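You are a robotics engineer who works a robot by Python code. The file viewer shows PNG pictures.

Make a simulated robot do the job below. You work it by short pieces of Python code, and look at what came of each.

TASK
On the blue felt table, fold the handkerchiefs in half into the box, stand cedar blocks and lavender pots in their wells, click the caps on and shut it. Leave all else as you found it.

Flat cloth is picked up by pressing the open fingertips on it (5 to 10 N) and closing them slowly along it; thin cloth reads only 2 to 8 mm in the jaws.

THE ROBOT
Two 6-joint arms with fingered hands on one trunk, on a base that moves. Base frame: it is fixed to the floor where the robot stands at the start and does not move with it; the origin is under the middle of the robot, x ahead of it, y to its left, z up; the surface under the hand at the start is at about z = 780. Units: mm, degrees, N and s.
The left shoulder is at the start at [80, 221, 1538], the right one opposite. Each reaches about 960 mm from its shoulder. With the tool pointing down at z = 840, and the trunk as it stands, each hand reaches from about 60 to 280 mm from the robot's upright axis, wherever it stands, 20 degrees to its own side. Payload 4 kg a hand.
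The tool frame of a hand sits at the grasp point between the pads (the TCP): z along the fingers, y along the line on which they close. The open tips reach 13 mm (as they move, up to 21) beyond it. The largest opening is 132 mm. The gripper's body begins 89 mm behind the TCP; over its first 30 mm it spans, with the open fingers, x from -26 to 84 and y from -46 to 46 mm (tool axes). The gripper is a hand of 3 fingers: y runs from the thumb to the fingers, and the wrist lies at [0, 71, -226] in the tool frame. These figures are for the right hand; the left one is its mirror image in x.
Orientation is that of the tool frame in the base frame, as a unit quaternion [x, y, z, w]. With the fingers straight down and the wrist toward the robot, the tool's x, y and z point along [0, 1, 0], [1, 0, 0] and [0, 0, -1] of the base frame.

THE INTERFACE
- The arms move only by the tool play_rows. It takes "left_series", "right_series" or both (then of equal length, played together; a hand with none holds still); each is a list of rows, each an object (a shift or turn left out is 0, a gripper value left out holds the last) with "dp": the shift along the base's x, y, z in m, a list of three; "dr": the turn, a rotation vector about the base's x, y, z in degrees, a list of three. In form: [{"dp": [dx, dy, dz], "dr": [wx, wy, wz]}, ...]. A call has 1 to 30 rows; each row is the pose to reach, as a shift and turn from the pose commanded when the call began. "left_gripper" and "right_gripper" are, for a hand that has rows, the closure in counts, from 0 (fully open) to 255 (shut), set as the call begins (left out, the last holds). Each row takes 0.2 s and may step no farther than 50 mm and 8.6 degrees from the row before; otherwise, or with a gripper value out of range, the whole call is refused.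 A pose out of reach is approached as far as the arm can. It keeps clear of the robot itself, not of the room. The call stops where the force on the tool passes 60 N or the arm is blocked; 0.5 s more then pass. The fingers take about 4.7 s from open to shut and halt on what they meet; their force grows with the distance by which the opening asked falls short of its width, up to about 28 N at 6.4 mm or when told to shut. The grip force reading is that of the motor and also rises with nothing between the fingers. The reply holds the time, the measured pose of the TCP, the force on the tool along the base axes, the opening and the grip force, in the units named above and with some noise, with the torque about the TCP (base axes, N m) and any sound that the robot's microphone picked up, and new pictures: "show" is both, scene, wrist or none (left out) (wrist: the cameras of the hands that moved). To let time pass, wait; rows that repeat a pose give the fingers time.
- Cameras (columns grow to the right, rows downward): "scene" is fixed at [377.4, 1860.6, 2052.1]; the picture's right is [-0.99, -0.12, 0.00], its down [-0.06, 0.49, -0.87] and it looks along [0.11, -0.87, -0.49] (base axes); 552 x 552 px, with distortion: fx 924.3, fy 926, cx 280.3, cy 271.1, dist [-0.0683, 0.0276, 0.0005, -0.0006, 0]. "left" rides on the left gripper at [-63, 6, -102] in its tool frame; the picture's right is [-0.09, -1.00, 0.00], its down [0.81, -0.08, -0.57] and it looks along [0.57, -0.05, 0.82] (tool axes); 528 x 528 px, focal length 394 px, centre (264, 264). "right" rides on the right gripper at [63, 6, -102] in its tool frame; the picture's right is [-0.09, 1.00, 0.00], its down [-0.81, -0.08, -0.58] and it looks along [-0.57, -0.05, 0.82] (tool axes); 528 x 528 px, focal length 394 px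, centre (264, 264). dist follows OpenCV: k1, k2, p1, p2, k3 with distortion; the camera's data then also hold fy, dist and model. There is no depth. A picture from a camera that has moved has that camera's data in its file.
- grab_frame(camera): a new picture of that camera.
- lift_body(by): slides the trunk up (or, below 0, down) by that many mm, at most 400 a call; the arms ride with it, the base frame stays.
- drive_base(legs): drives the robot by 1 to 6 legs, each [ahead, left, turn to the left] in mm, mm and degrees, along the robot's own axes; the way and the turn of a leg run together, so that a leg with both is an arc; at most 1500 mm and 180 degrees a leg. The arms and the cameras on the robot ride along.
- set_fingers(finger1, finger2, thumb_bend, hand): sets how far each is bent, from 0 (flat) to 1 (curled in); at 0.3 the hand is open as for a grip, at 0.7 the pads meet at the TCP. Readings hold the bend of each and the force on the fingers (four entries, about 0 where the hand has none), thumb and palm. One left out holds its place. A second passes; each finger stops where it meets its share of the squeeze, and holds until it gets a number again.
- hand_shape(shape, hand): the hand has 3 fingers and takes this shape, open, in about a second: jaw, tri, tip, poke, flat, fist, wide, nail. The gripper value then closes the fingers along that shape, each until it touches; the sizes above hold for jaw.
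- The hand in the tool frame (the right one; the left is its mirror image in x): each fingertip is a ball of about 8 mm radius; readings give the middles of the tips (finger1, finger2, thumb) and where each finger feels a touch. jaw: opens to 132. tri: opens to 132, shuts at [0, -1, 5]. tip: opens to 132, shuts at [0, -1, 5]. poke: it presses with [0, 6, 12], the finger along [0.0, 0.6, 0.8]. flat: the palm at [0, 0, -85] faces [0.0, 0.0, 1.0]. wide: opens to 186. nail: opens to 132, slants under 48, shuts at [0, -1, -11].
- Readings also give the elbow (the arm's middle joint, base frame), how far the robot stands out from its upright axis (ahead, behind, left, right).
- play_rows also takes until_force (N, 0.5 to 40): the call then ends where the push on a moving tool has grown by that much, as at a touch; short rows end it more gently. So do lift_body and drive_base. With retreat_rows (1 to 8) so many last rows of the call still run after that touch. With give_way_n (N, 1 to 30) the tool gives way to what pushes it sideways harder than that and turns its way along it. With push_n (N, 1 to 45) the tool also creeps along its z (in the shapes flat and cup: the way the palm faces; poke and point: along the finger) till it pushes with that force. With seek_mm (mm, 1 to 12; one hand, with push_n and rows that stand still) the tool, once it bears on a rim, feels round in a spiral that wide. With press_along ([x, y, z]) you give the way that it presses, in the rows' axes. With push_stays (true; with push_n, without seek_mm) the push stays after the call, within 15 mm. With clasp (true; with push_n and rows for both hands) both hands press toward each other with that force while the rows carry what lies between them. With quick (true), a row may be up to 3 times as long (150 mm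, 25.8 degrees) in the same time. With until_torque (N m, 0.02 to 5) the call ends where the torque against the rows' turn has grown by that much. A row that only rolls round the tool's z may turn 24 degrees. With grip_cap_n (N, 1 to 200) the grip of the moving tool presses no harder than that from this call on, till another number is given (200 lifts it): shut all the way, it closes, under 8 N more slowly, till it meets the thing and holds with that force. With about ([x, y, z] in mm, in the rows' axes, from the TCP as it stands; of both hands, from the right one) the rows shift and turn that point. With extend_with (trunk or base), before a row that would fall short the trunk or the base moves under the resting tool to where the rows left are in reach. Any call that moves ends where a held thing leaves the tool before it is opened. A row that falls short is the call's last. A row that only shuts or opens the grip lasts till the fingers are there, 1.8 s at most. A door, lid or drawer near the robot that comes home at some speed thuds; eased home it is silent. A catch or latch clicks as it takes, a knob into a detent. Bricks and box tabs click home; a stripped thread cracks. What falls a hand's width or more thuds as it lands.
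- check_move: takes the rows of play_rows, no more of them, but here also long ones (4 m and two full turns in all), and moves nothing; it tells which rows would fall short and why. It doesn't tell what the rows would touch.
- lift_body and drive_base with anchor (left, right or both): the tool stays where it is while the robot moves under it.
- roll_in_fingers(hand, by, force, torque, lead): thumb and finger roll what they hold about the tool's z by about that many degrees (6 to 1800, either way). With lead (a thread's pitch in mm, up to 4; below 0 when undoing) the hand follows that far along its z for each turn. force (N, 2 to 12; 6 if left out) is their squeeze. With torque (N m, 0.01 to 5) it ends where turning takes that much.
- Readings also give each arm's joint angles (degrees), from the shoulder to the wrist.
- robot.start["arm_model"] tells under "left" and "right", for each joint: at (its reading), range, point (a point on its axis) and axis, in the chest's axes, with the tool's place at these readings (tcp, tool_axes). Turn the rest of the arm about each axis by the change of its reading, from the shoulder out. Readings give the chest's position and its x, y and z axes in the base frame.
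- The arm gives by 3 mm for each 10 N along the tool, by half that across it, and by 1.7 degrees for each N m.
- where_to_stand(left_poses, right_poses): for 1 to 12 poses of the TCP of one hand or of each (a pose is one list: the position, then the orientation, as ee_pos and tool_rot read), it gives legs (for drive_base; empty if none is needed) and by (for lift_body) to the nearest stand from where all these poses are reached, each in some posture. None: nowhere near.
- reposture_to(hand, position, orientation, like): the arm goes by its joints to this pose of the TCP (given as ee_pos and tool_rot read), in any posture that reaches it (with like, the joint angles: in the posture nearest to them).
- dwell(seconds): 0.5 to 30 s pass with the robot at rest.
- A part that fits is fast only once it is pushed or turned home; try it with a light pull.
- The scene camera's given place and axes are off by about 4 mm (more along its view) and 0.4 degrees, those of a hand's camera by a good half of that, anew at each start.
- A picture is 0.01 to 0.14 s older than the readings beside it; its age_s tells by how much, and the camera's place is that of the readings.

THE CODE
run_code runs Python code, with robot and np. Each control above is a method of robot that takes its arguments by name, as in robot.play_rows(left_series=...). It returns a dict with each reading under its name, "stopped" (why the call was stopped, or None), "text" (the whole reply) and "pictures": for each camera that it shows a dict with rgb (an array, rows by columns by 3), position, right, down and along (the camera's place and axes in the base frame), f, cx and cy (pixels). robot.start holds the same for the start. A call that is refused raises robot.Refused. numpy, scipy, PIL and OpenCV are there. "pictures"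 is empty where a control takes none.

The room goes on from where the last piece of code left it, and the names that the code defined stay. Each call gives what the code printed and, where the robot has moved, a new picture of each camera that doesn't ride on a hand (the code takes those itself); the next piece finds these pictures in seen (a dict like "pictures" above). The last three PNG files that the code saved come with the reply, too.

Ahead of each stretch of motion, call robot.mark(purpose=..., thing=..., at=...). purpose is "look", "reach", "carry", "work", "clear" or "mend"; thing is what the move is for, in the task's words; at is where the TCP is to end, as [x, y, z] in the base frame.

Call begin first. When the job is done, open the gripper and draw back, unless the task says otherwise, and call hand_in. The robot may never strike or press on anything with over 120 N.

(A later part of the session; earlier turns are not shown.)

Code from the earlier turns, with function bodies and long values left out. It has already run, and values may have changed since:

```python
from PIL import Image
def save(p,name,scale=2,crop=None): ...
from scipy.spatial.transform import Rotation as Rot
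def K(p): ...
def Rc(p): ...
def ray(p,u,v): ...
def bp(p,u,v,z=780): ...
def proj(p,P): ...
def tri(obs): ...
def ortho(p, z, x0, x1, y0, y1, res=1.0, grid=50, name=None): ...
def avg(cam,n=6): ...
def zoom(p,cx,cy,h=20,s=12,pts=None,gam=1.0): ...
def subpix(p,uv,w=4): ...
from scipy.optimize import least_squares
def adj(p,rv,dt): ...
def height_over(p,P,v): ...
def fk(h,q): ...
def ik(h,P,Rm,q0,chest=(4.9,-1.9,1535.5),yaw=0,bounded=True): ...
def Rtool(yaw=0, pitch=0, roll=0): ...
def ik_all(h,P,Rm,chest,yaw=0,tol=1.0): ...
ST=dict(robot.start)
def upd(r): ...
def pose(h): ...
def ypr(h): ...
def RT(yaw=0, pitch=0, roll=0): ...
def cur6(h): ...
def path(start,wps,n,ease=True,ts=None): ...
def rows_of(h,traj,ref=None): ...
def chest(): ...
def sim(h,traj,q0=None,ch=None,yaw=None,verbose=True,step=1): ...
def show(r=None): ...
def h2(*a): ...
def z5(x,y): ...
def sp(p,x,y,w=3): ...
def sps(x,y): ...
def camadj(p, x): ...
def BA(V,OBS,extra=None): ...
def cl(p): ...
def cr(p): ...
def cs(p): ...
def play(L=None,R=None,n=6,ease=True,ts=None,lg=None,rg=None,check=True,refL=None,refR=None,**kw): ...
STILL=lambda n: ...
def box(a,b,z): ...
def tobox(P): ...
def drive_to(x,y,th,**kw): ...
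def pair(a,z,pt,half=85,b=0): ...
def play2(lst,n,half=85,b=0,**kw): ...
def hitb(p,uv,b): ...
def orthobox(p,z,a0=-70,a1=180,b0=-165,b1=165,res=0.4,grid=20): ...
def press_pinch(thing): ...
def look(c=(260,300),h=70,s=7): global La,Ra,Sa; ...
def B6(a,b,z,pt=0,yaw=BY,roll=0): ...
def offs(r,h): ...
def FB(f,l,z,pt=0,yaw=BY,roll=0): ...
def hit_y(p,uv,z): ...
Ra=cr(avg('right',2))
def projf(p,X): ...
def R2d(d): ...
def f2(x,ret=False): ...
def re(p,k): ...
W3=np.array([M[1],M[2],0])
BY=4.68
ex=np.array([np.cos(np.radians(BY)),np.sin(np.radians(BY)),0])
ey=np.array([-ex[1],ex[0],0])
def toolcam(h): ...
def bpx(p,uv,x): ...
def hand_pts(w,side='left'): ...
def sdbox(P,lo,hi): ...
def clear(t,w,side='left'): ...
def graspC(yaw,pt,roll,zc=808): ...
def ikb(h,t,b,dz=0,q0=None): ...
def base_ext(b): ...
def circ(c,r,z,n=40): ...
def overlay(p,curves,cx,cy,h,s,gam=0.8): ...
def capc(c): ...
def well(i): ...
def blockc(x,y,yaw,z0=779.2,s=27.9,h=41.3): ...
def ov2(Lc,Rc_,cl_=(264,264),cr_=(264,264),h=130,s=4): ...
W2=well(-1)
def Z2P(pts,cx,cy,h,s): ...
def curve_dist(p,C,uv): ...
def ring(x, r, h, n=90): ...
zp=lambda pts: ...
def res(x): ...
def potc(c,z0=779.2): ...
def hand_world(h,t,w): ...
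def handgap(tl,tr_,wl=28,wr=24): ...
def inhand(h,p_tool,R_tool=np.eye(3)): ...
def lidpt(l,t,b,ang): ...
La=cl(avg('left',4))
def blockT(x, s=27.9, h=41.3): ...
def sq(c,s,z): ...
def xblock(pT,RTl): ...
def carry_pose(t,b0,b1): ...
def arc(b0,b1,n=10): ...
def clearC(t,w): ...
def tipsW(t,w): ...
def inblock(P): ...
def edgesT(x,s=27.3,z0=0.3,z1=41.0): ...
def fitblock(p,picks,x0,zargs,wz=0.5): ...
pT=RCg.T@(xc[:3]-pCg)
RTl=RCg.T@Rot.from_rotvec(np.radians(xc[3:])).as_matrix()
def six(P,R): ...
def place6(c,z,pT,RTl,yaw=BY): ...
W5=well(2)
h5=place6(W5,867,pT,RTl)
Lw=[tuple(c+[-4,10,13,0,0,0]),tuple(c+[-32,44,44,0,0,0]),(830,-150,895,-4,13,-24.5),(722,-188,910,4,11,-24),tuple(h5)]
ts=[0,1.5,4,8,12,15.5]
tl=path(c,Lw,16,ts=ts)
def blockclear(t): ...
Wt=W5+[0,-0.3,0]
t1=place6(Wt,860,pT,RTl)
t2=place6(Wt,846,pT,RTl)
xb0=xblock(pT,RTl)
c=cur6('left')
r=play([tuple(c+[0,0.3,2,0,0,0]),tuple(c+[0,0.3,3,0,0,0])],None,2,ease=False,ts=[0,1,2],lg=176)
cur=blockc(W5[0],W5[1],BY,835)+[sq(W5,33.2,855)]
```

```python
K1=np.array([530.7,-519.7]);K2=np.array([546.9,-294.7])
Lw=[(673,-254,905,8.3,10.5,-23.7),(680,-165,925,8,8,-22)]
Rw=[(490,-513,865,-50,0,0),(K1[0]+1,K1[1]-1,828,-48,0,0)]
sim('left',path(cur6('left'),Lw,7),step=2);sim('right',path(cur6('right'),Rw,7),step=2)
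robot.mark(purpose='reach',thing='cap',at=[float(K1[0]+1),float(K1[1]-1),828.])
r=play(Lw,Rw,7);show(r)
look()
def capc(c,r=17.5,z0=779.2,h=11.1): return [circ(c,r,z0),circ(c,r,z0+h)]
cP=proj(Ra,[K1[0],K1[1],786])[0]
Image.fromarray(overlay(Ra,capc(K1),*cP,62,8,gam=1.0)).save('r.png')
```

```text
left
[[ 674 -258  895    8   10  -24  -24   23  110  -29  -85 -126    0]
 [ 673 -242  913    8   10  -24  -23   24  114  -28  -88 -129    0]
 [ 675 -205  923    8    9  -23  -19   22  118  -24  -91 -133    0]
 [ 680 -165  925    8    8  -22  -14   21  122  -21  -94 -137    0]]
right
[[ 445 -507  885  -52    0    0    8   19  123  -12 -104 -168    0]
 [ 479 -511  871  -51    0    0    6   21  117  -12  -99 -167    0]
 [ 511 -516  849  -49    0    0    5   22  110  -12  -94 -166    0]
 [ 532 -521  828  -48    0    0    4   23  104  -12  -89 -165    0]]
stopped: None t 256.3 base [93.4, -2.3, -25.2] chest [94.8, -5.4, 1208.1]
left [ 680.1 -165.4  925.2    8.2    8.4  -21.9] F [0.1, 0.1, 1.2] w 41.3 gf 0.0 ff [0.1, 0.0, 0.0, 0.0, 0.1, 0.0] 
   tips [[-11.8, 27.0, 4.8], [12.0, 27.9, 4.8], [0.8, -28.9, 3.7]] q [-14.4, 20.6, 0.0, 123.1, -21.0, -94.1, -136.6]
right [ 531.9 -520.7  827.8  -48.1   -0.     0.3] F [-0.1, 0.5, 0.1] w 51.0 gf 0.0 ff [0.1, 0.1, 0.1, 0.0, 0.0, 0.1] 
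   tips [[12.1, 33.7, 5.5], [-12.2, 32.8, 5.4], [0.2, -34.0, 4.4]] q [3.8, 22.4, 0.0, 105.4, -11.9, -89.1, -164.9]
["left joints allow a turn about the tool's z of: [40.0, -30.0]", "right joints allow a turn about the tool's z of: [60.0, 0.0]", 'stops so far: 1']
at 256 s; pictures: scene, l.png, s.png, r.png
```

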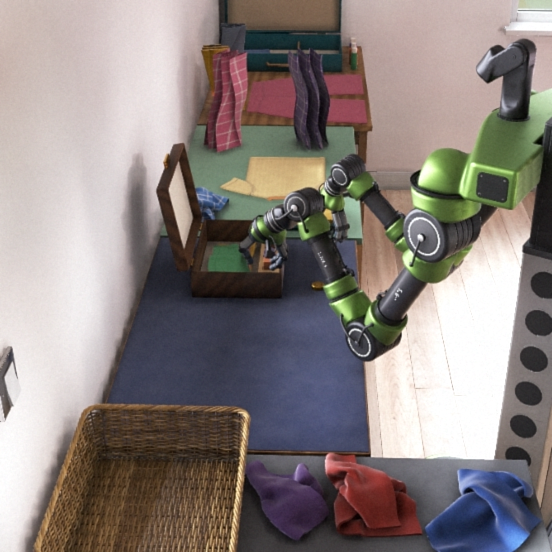

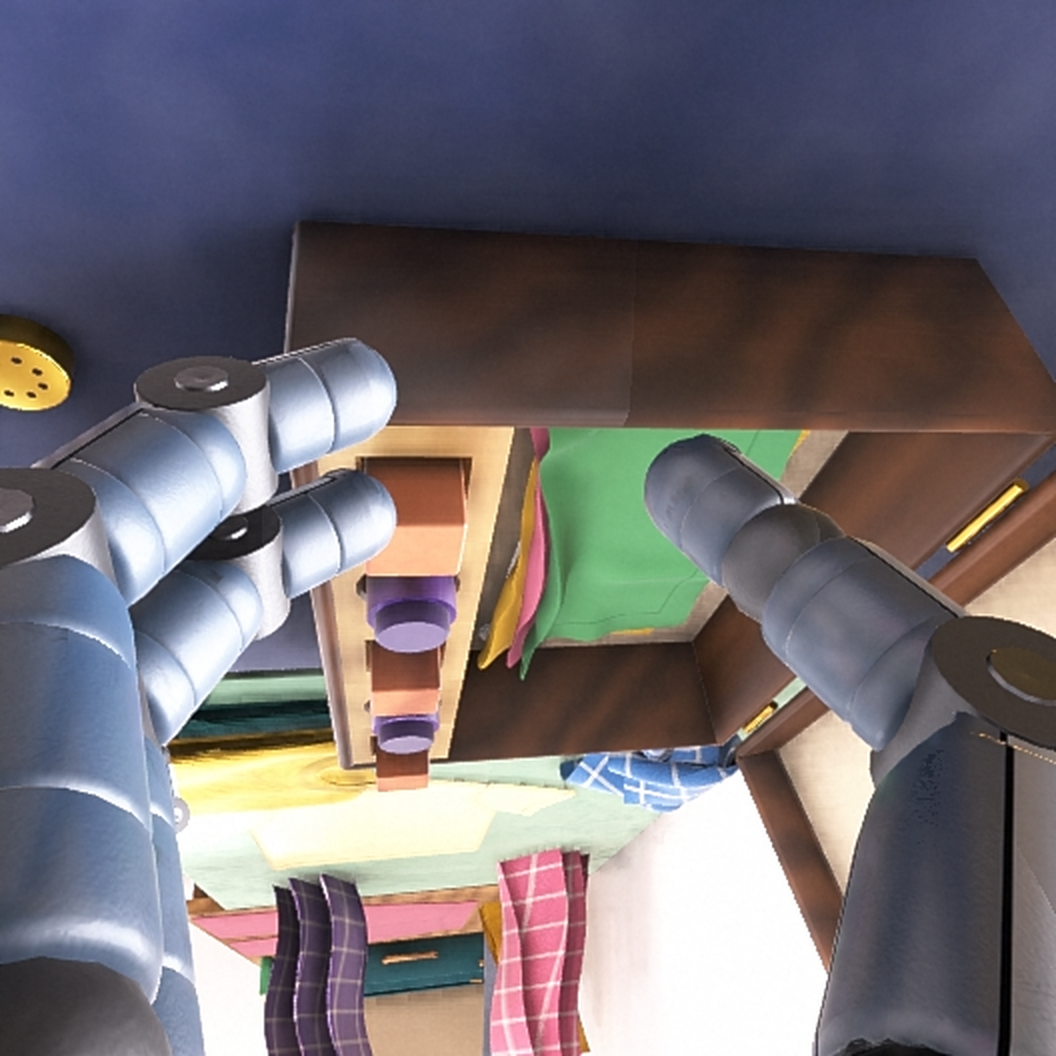

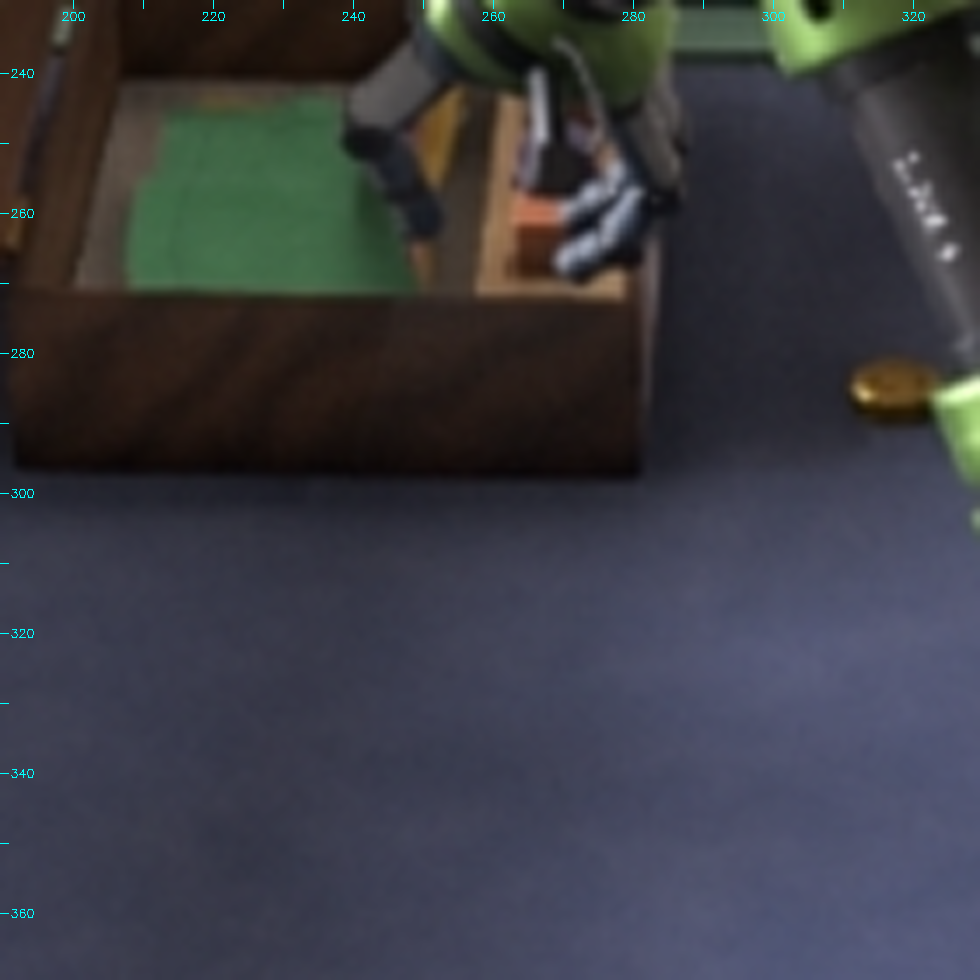

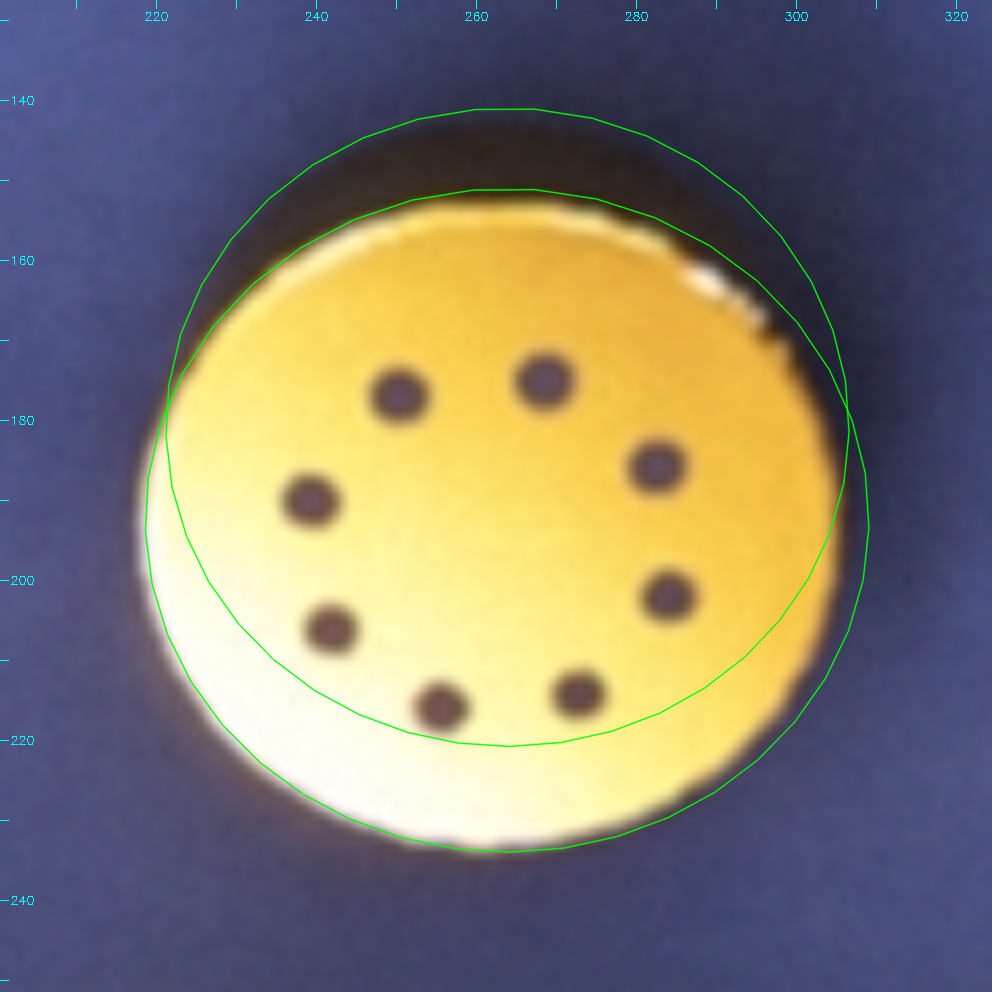

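```python
from scipy import ndimage as ndi
def dots(p,c,rad=45,dbg=False):
    im=p['rgb'].astype(float);g=im[...,0]+im[...,1]-im[...,2]*0.5
    bg=ndi.grey_closing(g,size=(15,15));d=(bg-g)/np.maximum(bg,1)
    yy,xx=np.mgrid[:g.shape[0],:g.shape[1]];m=(d>0.25)&((xx-c[0])**2+(yy-c[1])**2<rad**2)&(bg>150)
    lab,n=ndi.label(m);out=[]
    for i in range(1,n+1):
        k=lab==i
        if 6<k.sum()<160:
            k=ndi.binary_dilation(k,iterations=1);w=d*k;out.append([(w*xx).sum()/w.sum(),(w*yy).sum()/w.sum()])
    out=np.array(out);m=out.mean(0);return out[np.argsort(np.arctan2(out[:,1]-m[1],out[:,0]-m[0]))]
Ra=cr(avg('right',4));D1=dots(Ra,(262,195),34);print(D1.round(1))
Pd=np.array([bp(Ra,u,v,790.3) for u,v in D1]);print(Pd.mean(0),np.linalg.norm(Pd-Pd.mean(0),axis=1).round(2))
Rhov=Ra
```

```text
[[239.4 190.1]
 [250.5 177. ]
 [268.7 175.2]
 [282.7 185.9]
 [284.2 202.2]
 [272.9 214.4]
 [255.8 216.1]
 [242.  206.3]]
[ 531.5 -520.   790.3] [9.1 9.  9.  9.  9.  9.  9.1 9. ]
at 256 s; pictures: none, as the robot has not moved
```

```python
K1=np.array([531.5,-520.0]);u=R2d(-48)@[1,0];g=K1+2*u
robot.mark(purpose='reach',thing='cap',at=[float(g[0]),float(g[1]),794.5])
r=play(None,[(g[0],g[1],802,-48,0,0)],3,rg=160)
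r=play(None,[(g[0],g[1],794,-48,0,0)],3,ease=False,until_force=3);show(r)
Ra=cr(avg('right',3));cP=proj(Ra,[K1[0],K1[1],790.3])[0]
D2=dots(Ra,cP,42);Pd=np.array([bp(Ra,u_,v,790.3) for u_,v in D2]);print(Pd.mean(0),np.linalg.norm(Pd-Pd.mean(0),axis=1).round(2))
Image.fromarray(overlay(Ra,capc(K1,17.15),264,230,125,4,gam=1.0)).save('r.png')
```

```text
stopped: None t 259.3 base [93.4, -2.2, -25.2] chest [94.8, -5.1, 1208.1]
left [ 680.2 -165.3  925.2    8.2    8.4  -21.9] F [0.1, 0.0, 1.2] w 41.3 gf 0.2 ff [0.0, 0.1, 0.0, 0.1, 0.0, 0.0] 
   tips [[-11.8, 27.0, 4.8], [12.0, 27.9, 4.8], [0.8, -28.9, 3.7]] q [-14.5, 20.6, 0.0, 123.1, -21.1, -94.1, -136.6]
right [ 532.9 -521.   794.6  -48.1    0.1    0.1] F [0.7, 0.9, 1.9] w 49.1 gf 0.0 ff [0.9, 0.1, 0.0, 0.1, 0.4, 0.0] 
   tips [[12.7, 33.2, 5.1], [-12.2, 32.8, 5.4], [0.8, -33.4, 4.1]] q [3.7, 20.0, 0.0, 102.7, -12.2, -84.0, -163.9]
['right_touch: [[12.7, 32.3, 14.1], -, [0.6, -36.9, 15.6]]', "right joints allow a turn about the tool's z of: [70.0, 0.0]", 'stops so far: 1']
[ 531.5 -520.   790.3] [9.  9.  9.  9.  9.1 9.  9.  9. ]
at 259 s; pictures: scene, r.png
```

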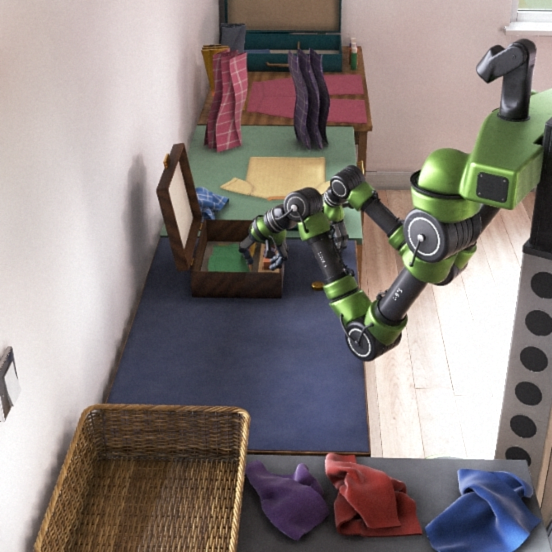

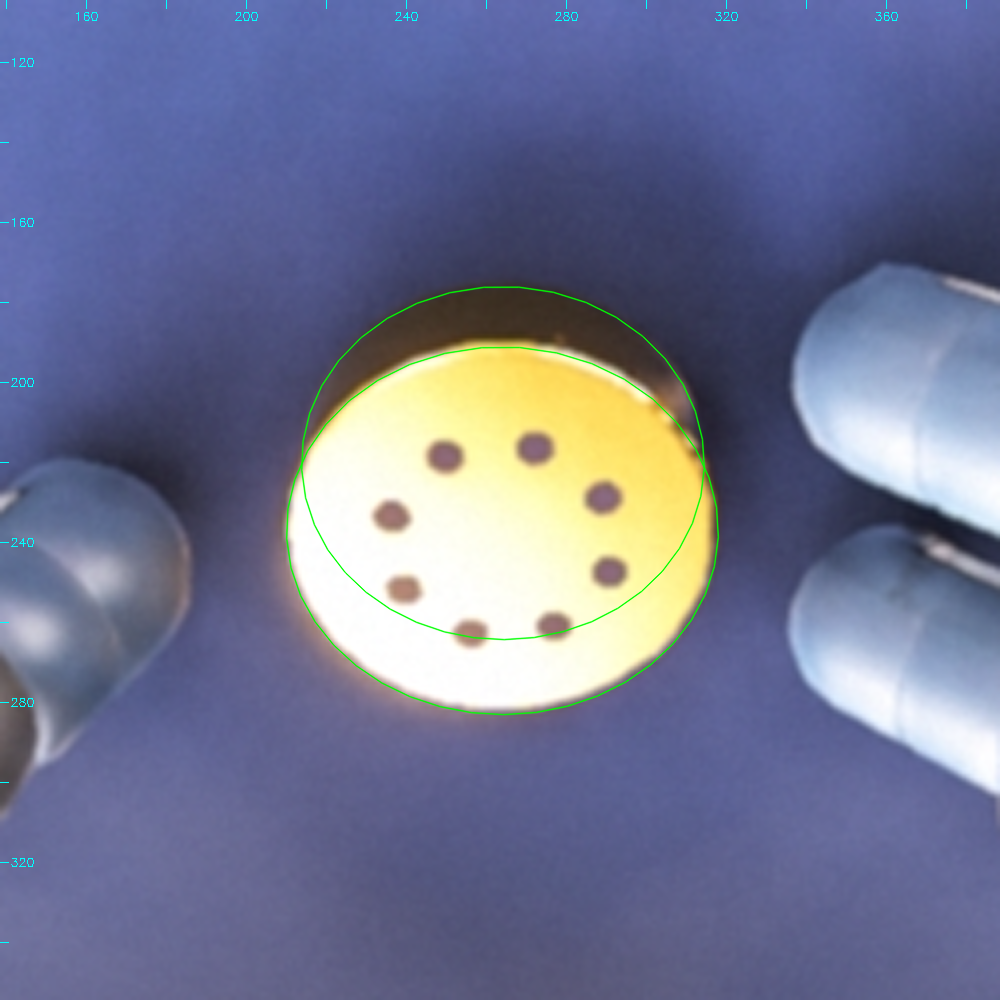

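```python
r=upd(robot.play_rows(right_series=STILL(1),right_gripper=255,grip_cap_n=10));show(r)
def cappose(p,c,x0,rd=9.02,rad=42):
    D=dots(p,c,rad);assert len(D)==8,len(D)
    P0=np.array([bp(p,u_,v,x0[2]) for u_,v in D]);m=P0.mean(0);an=np.unwrap(np.arctan2(P0[:,1]-m[1],P0[:,0]-m[0]));sg=np.sign(an[1]-an[0])
    def res(x):
        R=Rot.from_rotvec(np.radians([x[3],x[4],0])).as_matrix();a=np.radians(x[5])+sg*np.arange(8)*np.pi/4
        return (proj(p,np.c_[rd*np.cos(a),rd*np.sin(a),np.zeros(8)]@R.T+x[:3])-D).ravel()
    s=least_squares(res,np.r_[m,0,0,np.degrees(an[0])]);print('cap top',s.x.round(2),'res',np.abs(s.fun).mean().round(3));return s.x
cappose(Rhov,(262,195),[0,0,790.3],rad=34);cappose(Ra,cP,[0,0,790.3])
Ra=cr(avg('right',4));xk=cappose(Ra,cP,[0,0,790.3])
Image.fromarray(overlay(Ra,[ring(xk,17.15,0),ring(xk,17.15,-11.1)],264,230,125,4,gam=1.0)).save('r.png')
```

```text
stopped: None t 261.2 base [93.4, -2.2, -25.2] chest [94.6, -5.0, 1208.1]
left [ 680.1 -165.3  925.3    8.2    8.4  -21.9] F [0.1, 0.0, 1.0] w 41.3 gf 0.0 ff [0.0, 0.0, 0.0, 0.0, 0.0, 0.0] 
   tips [[-11.8, 27.0, 4.8], [12.0, 27.9, 4.8], [0.8, -28.9, 3.7]] q [-14.5, 20.6, 0.0, 123.1, -21.1, -94.1, -136.6]
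right [ 532.3 -521.8  794.3  -48.1    0.1    0.1] F [0.5, 0.9, 2.6] w 28.6 gf 10.0 ff [6.9, 4.6, 0.1, 0.1, 8.9, 0.0] 
   tips [[11.6, 22.0, 4.7], [-12.0, 22.4, 4.9], [-0.2, -21.4, 3.2]] q [3.8, 20.0, 0.0, 102.6, -12.1, -84.0, -164.0]
['left_mean force: [0.0, 0.15, 1.09]', 'right_mean force: [0.63, 0.74, 2.87]', 'right_touch: [[9.9, 18.0, 7.4], [-9.2, 17.0, 5.4], [1.0, -13.9, 3.0]]', "right joints allow a turn about the tool's z of: [70.0, 0.0]", 'stops so far: 1']
cap top [ 531.4 -520.1  790.5    0.1   -0.   -69.8] res 0.024
cap top [ 531.4 -520.   790.4    0.3    0.1  -69.8] res 0.042
cap top [ 530.3 -519.3  791.1   -1.5   -0.3  -70.1] res 0.039
at 261 s; pictures: scene, r.png
```

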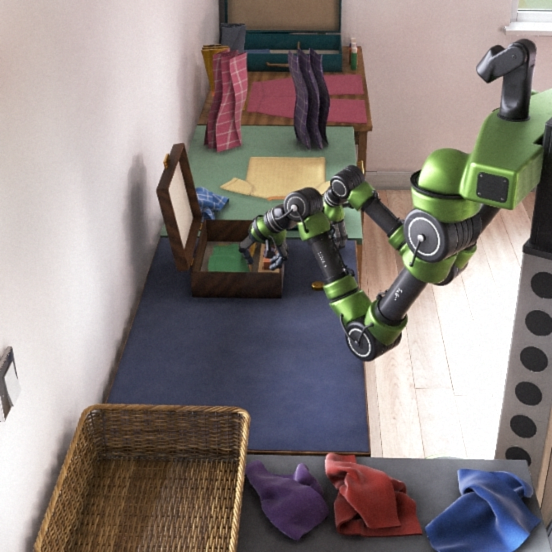

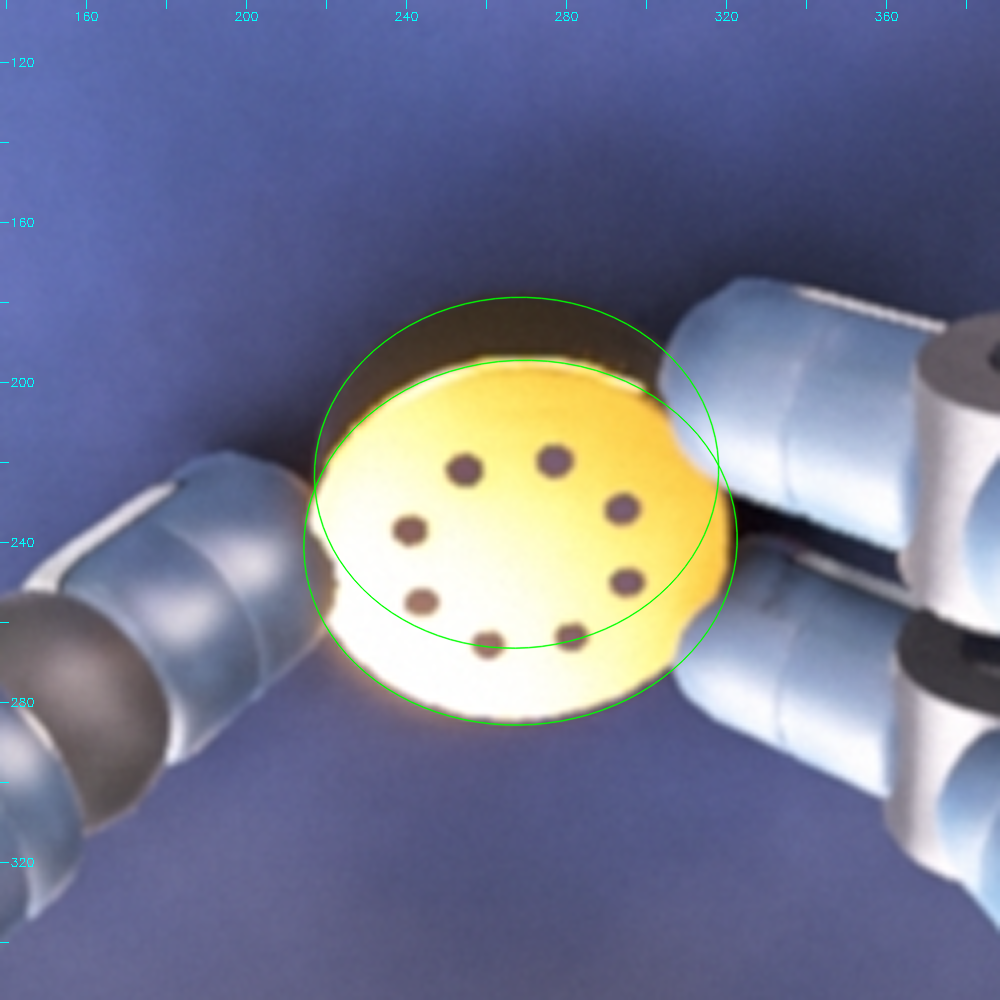

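```python
c=cur6('right')
Rw=[tuple(c+[0,0,14,0,0,0]),(560,-505,868,-46,0,0),(630,-470,915,-41,0,0),(W2[0]+2.5,W2[1]-2,917,-37,0,0)]
ts=[0,2,5,8.5,11.5]
tr_=path(c,Rw,12,ts=ts);sim('right',tr_,step=2);print([float(min(clear(t,28,'right').values())) for t in tr_])
robot.mark(purpose='carry',thing='cap',at=[float(x) for x in Rw[-1][:3]])
r=play(None,Rw,12,ts=ts);show(r)
look()
Ra=cr(avg('right',4));xk=cappose(Ra,(266,240),[0,0,pose('right')[0][2]-3.3])
Image.fromarray(overlay(Ra,[ring(xk,17.15,0),ring(xk,17.15,-11.1)]+potc(W2,835)[1:],264,200,100,5,gam=1.0)).save('r.png')
c2=proj(La,[W2[0],W2[1],890])[0]
Image.fromarray(overlay(La,[ring(xk,17.15,0),ring(xk,17.15,-11.1)]+potc(W2,835)[1:],*c2,50,10)).save('l.png')
```

```text
right
[[ 532 -522  797  -48    0    0    4   21  102  -12  -84 -164    0]
 [ 533 -521  813  -48    0    0    4   22  103  -12  -87 -165    0]
 [ 555 -508  860  -46    0    0    2   27  103  -12  -92 -165    0]
 [ 595 -487  901  -43    0    0   -2   34   99  -13  -95 -165    0]
 [ 643 -464  916  -40    0    0   -6   40   92  -13  -93 -165    0]
 [ 680 -449  917  -38    0    0   -8   44   84  -13  -90 -164    0]]
[3.5, 9.7, 20.1, 41.4, 67.0, 66.1, 52.6, 46.2, 44.2, 44.5, 44.9, 45.0]
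stopped: None t 264.2 base [93.4, -2.2, -25.2] chest [95.6, -5.1, 1208.0]
left [ 680.1 -164.9  925.4    8.2    8.4  -21.9] F [-0.2, -0.1, 1.0] w 41.3 gf 0.0 ff [0.0, 0.0, 0.0, 0.0, 0.0, 0.0] 
   tips [[-11.8, 27.0, 4.8], [12.0, 27.9, 4.8], [0.8, -28.9, 3.7]] q [-14.5, 20.5, 0.0, 123.3, -21.1, -94.2, -136.7]
right [ 693.9 -443.3  916.7  -36.9   -0.1    0.1] F [-0.1, 0.3, -0.6] w 28.1 gf 9.8 ff [5.2, 4.8, 0.0, 0.0, 9.6, 0.0] 
   tips [[11.6, 22.0, 4.7], [-12.0, 22.4, 4.9], [-0.2, -21.4, 3.2]] q [-9.3, 44.8, 0.0, 82.2, -13.2, -88.8, -163.5]
['right_touch: [[8.9, 16.5, 5.1], [-8.4, 16.8, 5.4], [1.0, -13.4, 3.5]]', "right joints allow a turn about the tool's z of: [70.0, -10.0]", 'stops so far: 1']
cap top [ 691.9 -441.3  913.4   -1.9   -0.7  -58.9] res 0.019
at 264 s; pictures: scene, s.png, r.png, l.png
```

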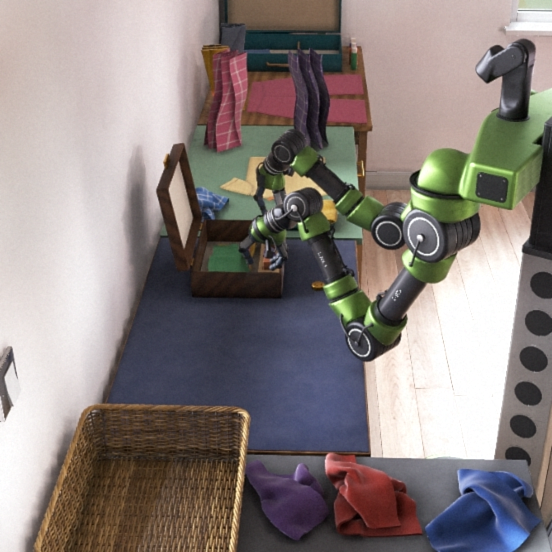

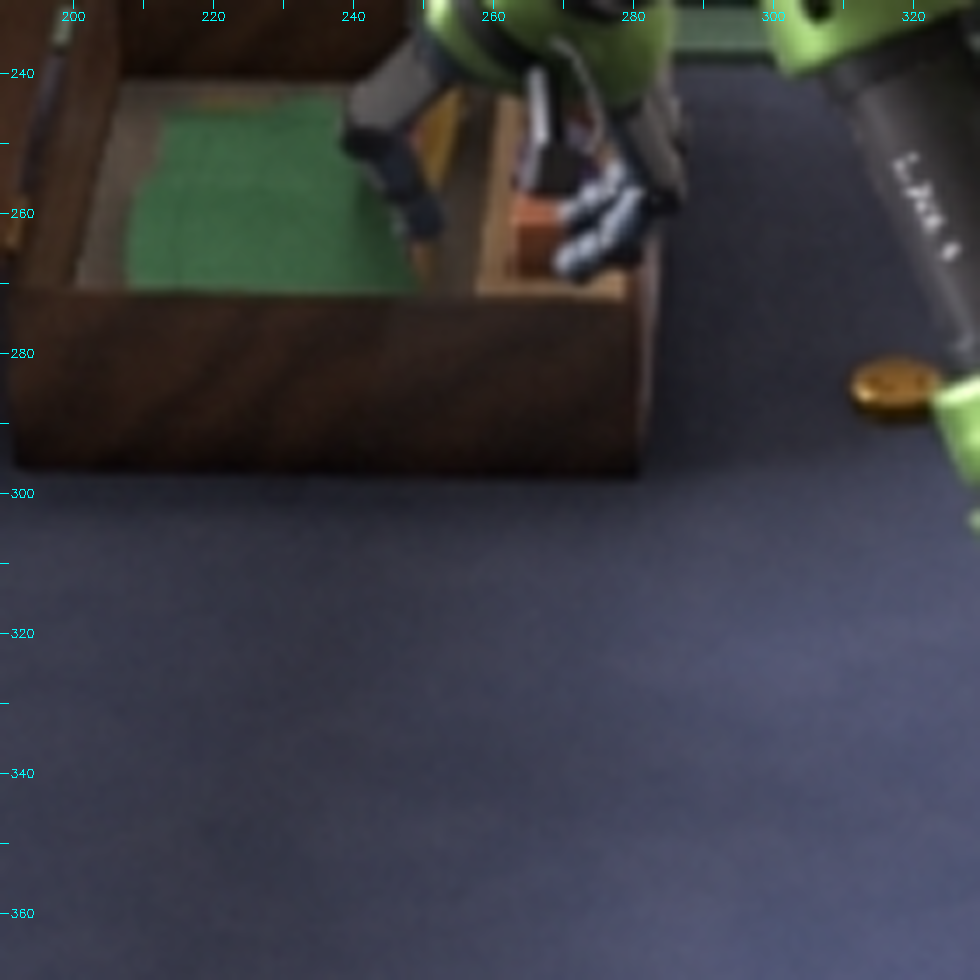

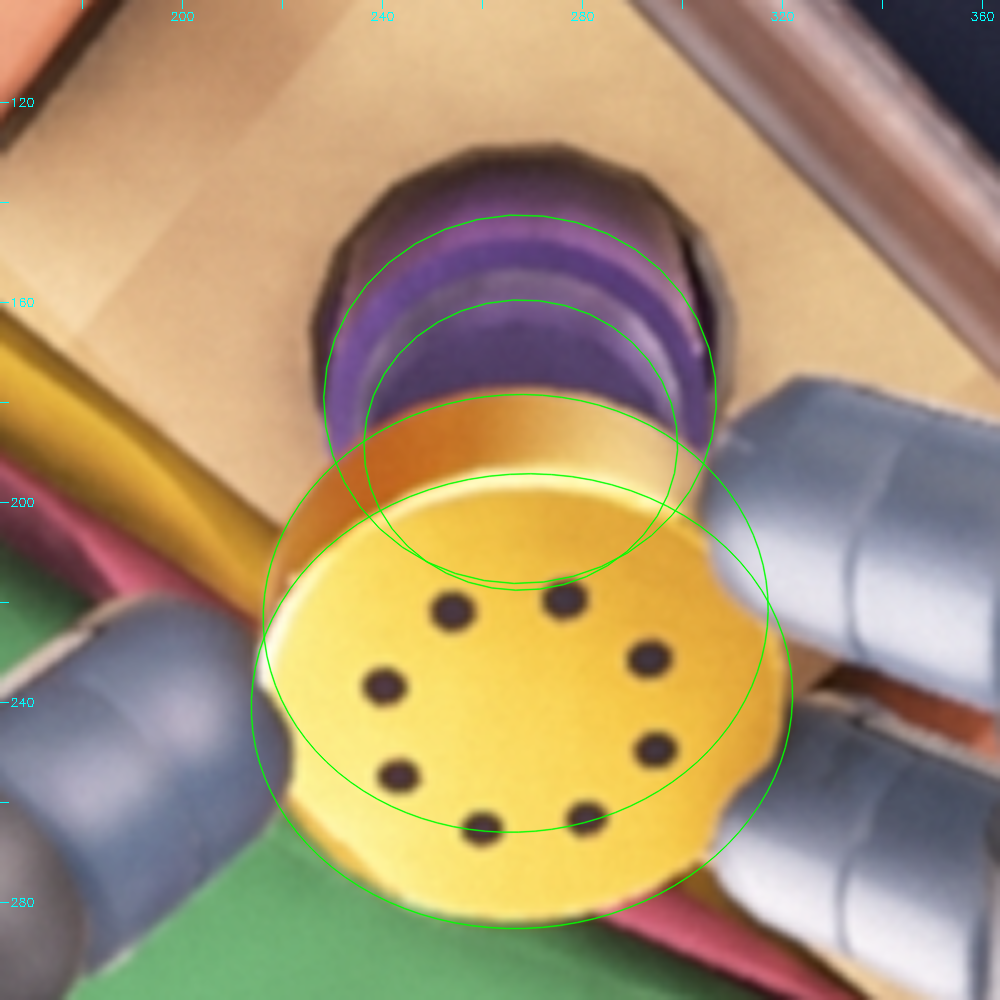

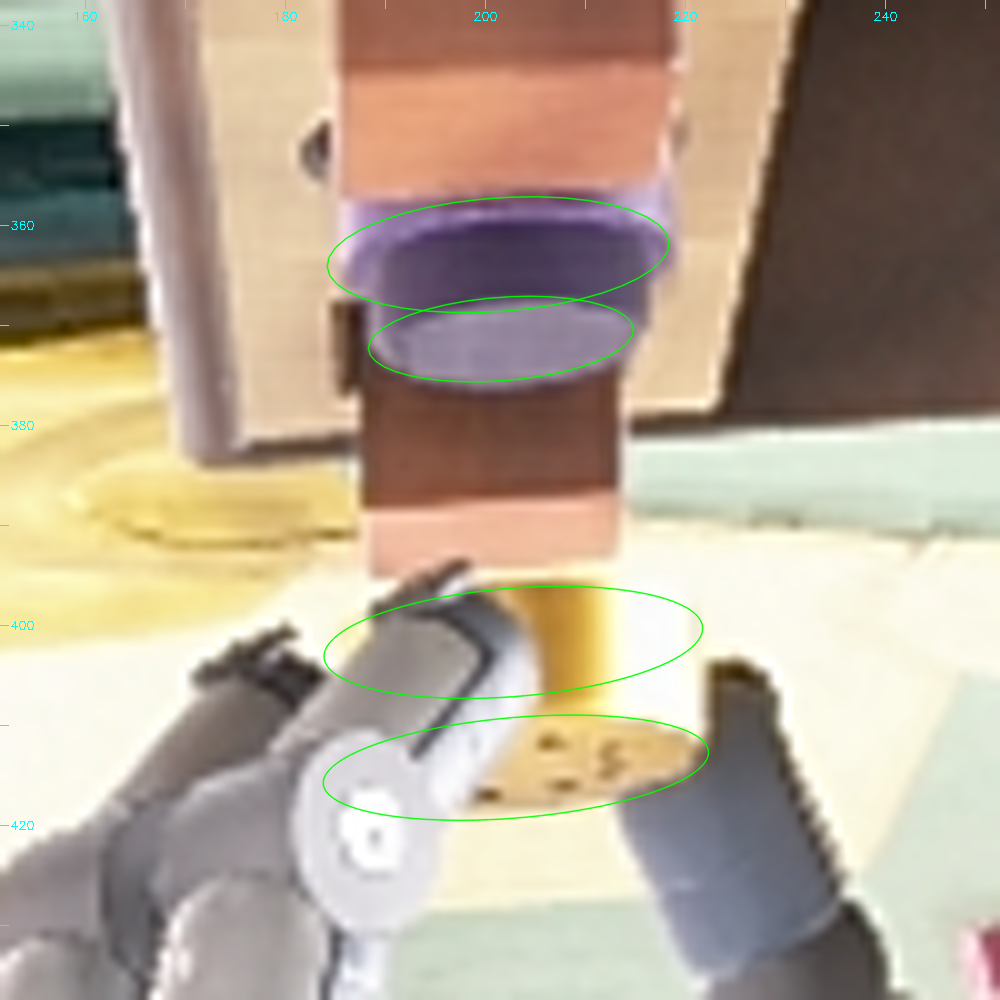

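```python
zr=(264,200,100,5);zl=(*c2,50,10)
shR=Z2P([(335,385),(350,335),(400,275),(460,245),(520,236),(590,248),(650,285),(690,335),(708,385)],*zr)
tpR=Z2P([(378,400),(410,360),(460,330),(520,320),(580,333),(630,365),(660,410)],*zr)
tpL=Z2P([(378,345),(420,318),(510,302),(600,305),(643,333),(600,372),(510,389),(420,380)],*zl)
def resp(x,wl):
    X=np.r_[x[:3],0,0]
    return np.r_[curve_dist(Ra,ring(X,16.3,30.8),shR),curve_dist(Ra,ring(X,12.5,39),tpR),wl*curve_dist(La,ring(X,12.5,39),tpL),(x[2]-835.3)*1.0]
for wl in(0,1):
    s_=least_squares(resp,[692,-441,835],args=(wl,));print(s_.x.round(2),np.abs(s_.fun).mean().round(2))
```

```text
[ 692.9 -440.1  834.7] 0.26
[ 692.6 -440.4  835.7] 0.37
at 264 s; pictures: none, as the robot has not moved
```

```python
def capframe(xk):
    P,R=pose('right');Rk=Rot.from_rotvec(np.radians([xk[3],xk[4],0])).as_matrix()
    return R.T@(xk[:3]-P),Rk.T@R
pK,Rlev=capframe(xk)
def cap6(c,z): return six(np.r_[c[:2],z]-Rlev@pK,Rlev)
Q1=np.array([692.7,-440.3])
t1=cap6(Q1,890);t2=cap6(Q1,876);print(t1,t2)
robot.mark(purpose='carry',thing='cap',at=[float(x) for x in cap6(Q1,878)[:3]])
r=play(None,[tuple(cap6(Q1,900)),tuple(t1)],3,ease=False,ts=[0,1.5,3])
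r=play(None,[tuple(t2)],7,ease=False,until_force=5);show(r);print(r['text'][:300])
Ra=cr(avg('right',4));xk2=cappose(Ra,(266,240),[0,0,pose('right')[0][2]-3.3])
Image.fromarray(zoom(Ra,264,220,100,5)).save('r.png')
La=cl(avg('left',4));c2=proj(La,[W2[0],W2[1],875])[0];Image.fromarray(zoom(La,*c2,40,12)).save('l.png')
```

```text
[ 694.8 -442.4  893.2  -36.9   -1.8    1.2] [ 694.8 -442.4  879.2  -36.9   -1.8    1.2]
stopped: None t 267.1 base [93.4, -2.3, -25.2] chest [94.9, -4.9, 1208.1]
left [ 679.7 -164.8  925.7    8.2    8.4  -21.9] F [0.0, 0.2, 1.0] w 41.3 gf 0.1 ff [0.0, 0.0, 0.0, 0.1, 0.1, 0.0] 
   tips [[-11.8, 27.0, 4.8], [12.0, 27.9, 4.8], [0.8, -28.9, 3.7]] q [-14.5, 20.5, 0.0, 123.2, -21.1, -94.2, -136.7]
right [ 694.7 -442.8  882.2  -36.7   -1.7    1.2] F [-0.8, -0.2, 3.8] w 27.3 gf 10.1 ff [5.1, 4.2, 0.0, 0.0, 8.1, 0.0] 
   tips [[12.6, 21.4, 5.1], [-11.8, 21.0, 4.7], [-0.2, -22.1, 4.7]] q [-8.8, 43.1, 0.0, 79.3, -11.6, -85.5, -162.3]
['right_touch: [[9.1, 15.5, 4.2], [-7.9, 15.9, 4.2], [1.0, -15.3, 3.3]]', "right joints allow a turn about the tool's z of: [80.0, -10.0]", 'stops so far: 1']
time_s: 267.1
left_ee_pos: [679.7, -164.8, 925.7]
left_tool_rot: [0.731, -0.652, 0.19, 0.07]
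left_ft_force: [0.0, 0.2, 1.0]
left_ft_torque: [0.01, 0.02, -0.03]
left_gripper_width: 41.3
left_gripper_force: 0.1
left_shape: jaw
left_bend: [0.58, 0.58, 0.57]
left_finger forces: [0.0, 0.0, 0.0, 0.1, 0.1,
cap top [ 693.1 -441.1  880.2   -0.1    1.4  -58.7] res 0.02
at 267 s; pictures: scene, r.png, l.png
```

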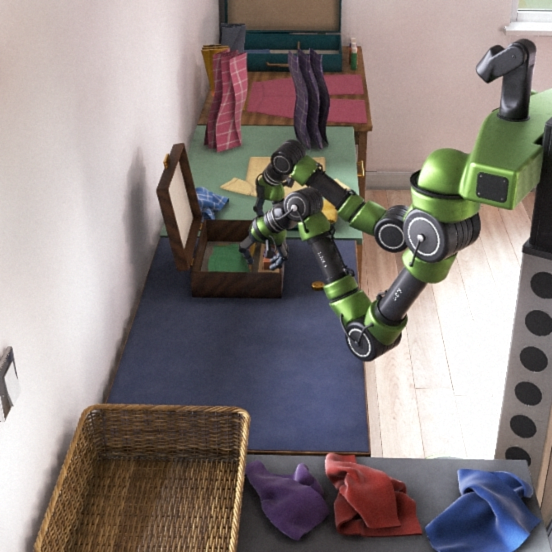

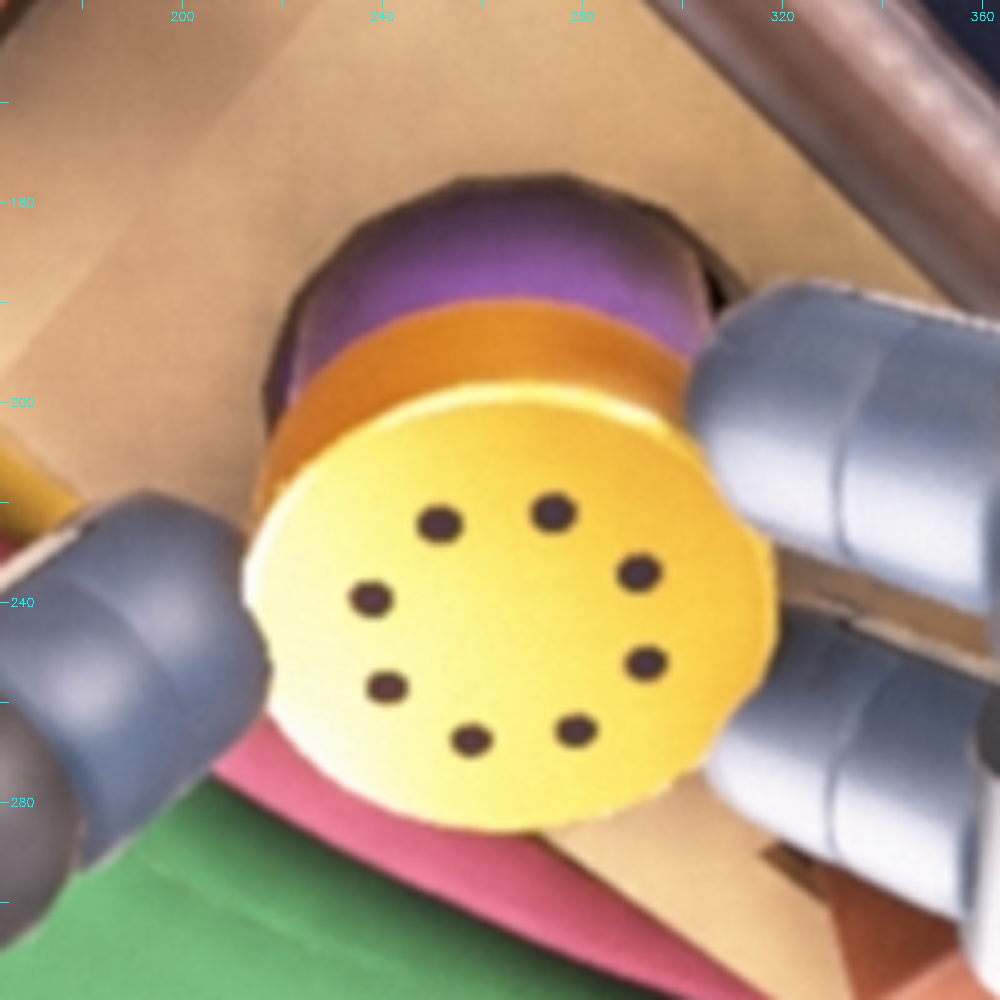

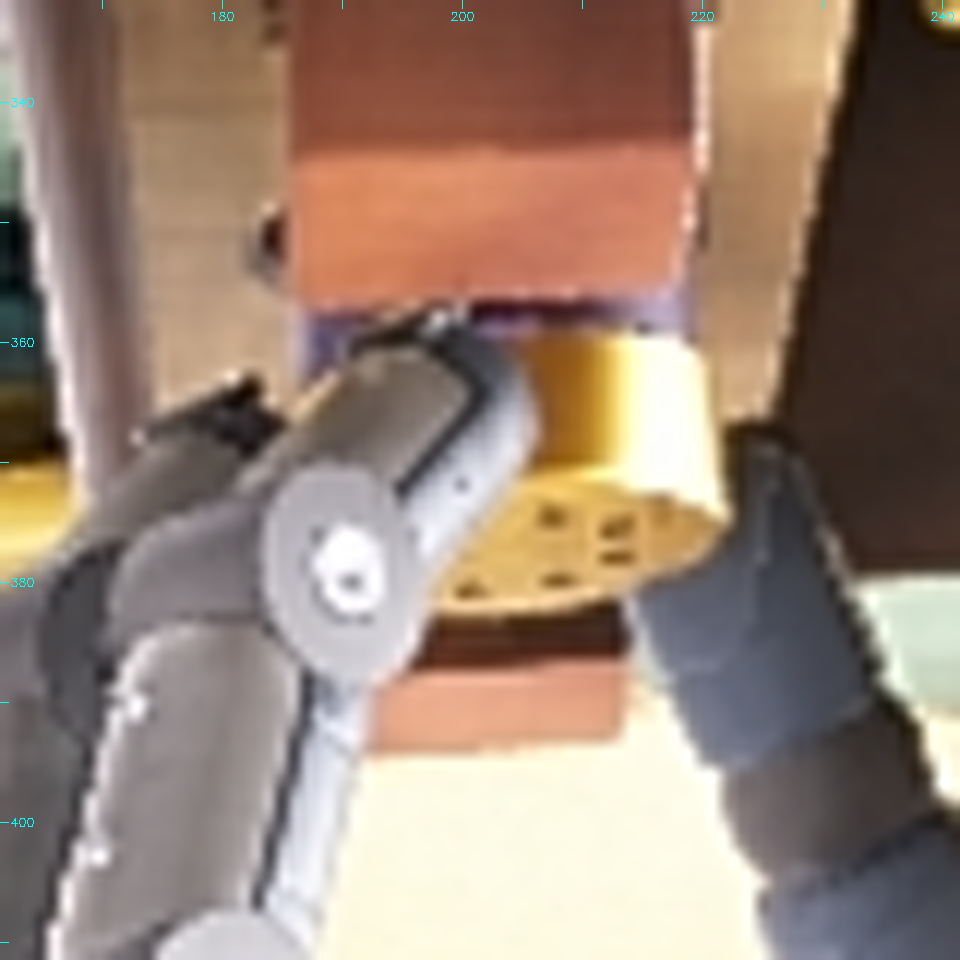

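```python
def tail(r):
    print([l for l in r['text'].split('\n') if not l.startswith(('left_','right_','trunk','robot x','stands','chest','time_s','left joints','right joints'))])
tail(r)
robot.mark(purpose='work',thing='cap',at=[694.7,-442.8,878.])
c=cur6('right')
rows=[dict(dp=[0,0,-0.001*k]) for k in(0.3,1.5,3,4.5,6,7)]
r=upd(robot.play_rows(right_series=rows,right_gripper=255,grip_cap_n=26,until_force=20));show(r);tail(r)
Ra=cr(avg('right',4));xk2=cappose(Ra,(266,244),[0,0,pose('right')[0][2]-1])
Image.fromarray(zoom(Ra,264,220,100,5)).save('r.png')
La=cl(avg('left',4));Image.fromarray(zoom(La,*c2,40,12)).save('l.png')
```

```text
['stops so far: 1']
stopped: None t 268.6 base [93.4, -2.3, -25.2] chest [94.0, -4.3, 1208.2]
left [ 679.4 -164.6  925.8    8.2    8.4  -21.9] F [-0.2, 0.2, 1.1] w 41.3 gf 0.1 ff [0.1, 0.1, 0.0, 0.0, 0.0, 0.1] 
   tips [[-11.8, 27.0, 4.8], [12.0, 27.9, 4.8], [0.8, -28.9, 3.7]] q [-14.5, 20.5, 0.0, 123.1, -21.1, -94.1, -136.6]
right [ 694.7 -442.7  879.4  -36.9   -1.6    1.2] F [-1.4, -0.5, 11.4] w 28.4 gf 26.4 ff [14.6, 13.2, 0.1, 0.0, 25.3, 0.1] 
   tips [[11.5, 20.8, 4.3], [-11.6, 19.7, 3.6], [0.6, -20.0, 3.0]] q [-8.8, 42.9, 0.0, 79.0, -11.6, -85.0, -162.1]
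['right_touch: [[8.7, 16.6, 3.9], [-9.6, 16.1, 3.3], [-0.2, -13.5, 1.9]]', "right joints allow a turn about the tool's z of: [80.0, -10.0]", 'stops so far: 1']
['stops so far: 1']
cap top [ 692.8 -440.9  879.6   -0.    -0.1  -57.6] res 0.015
at 269 s; pictures: scene, r.png, l.png
```

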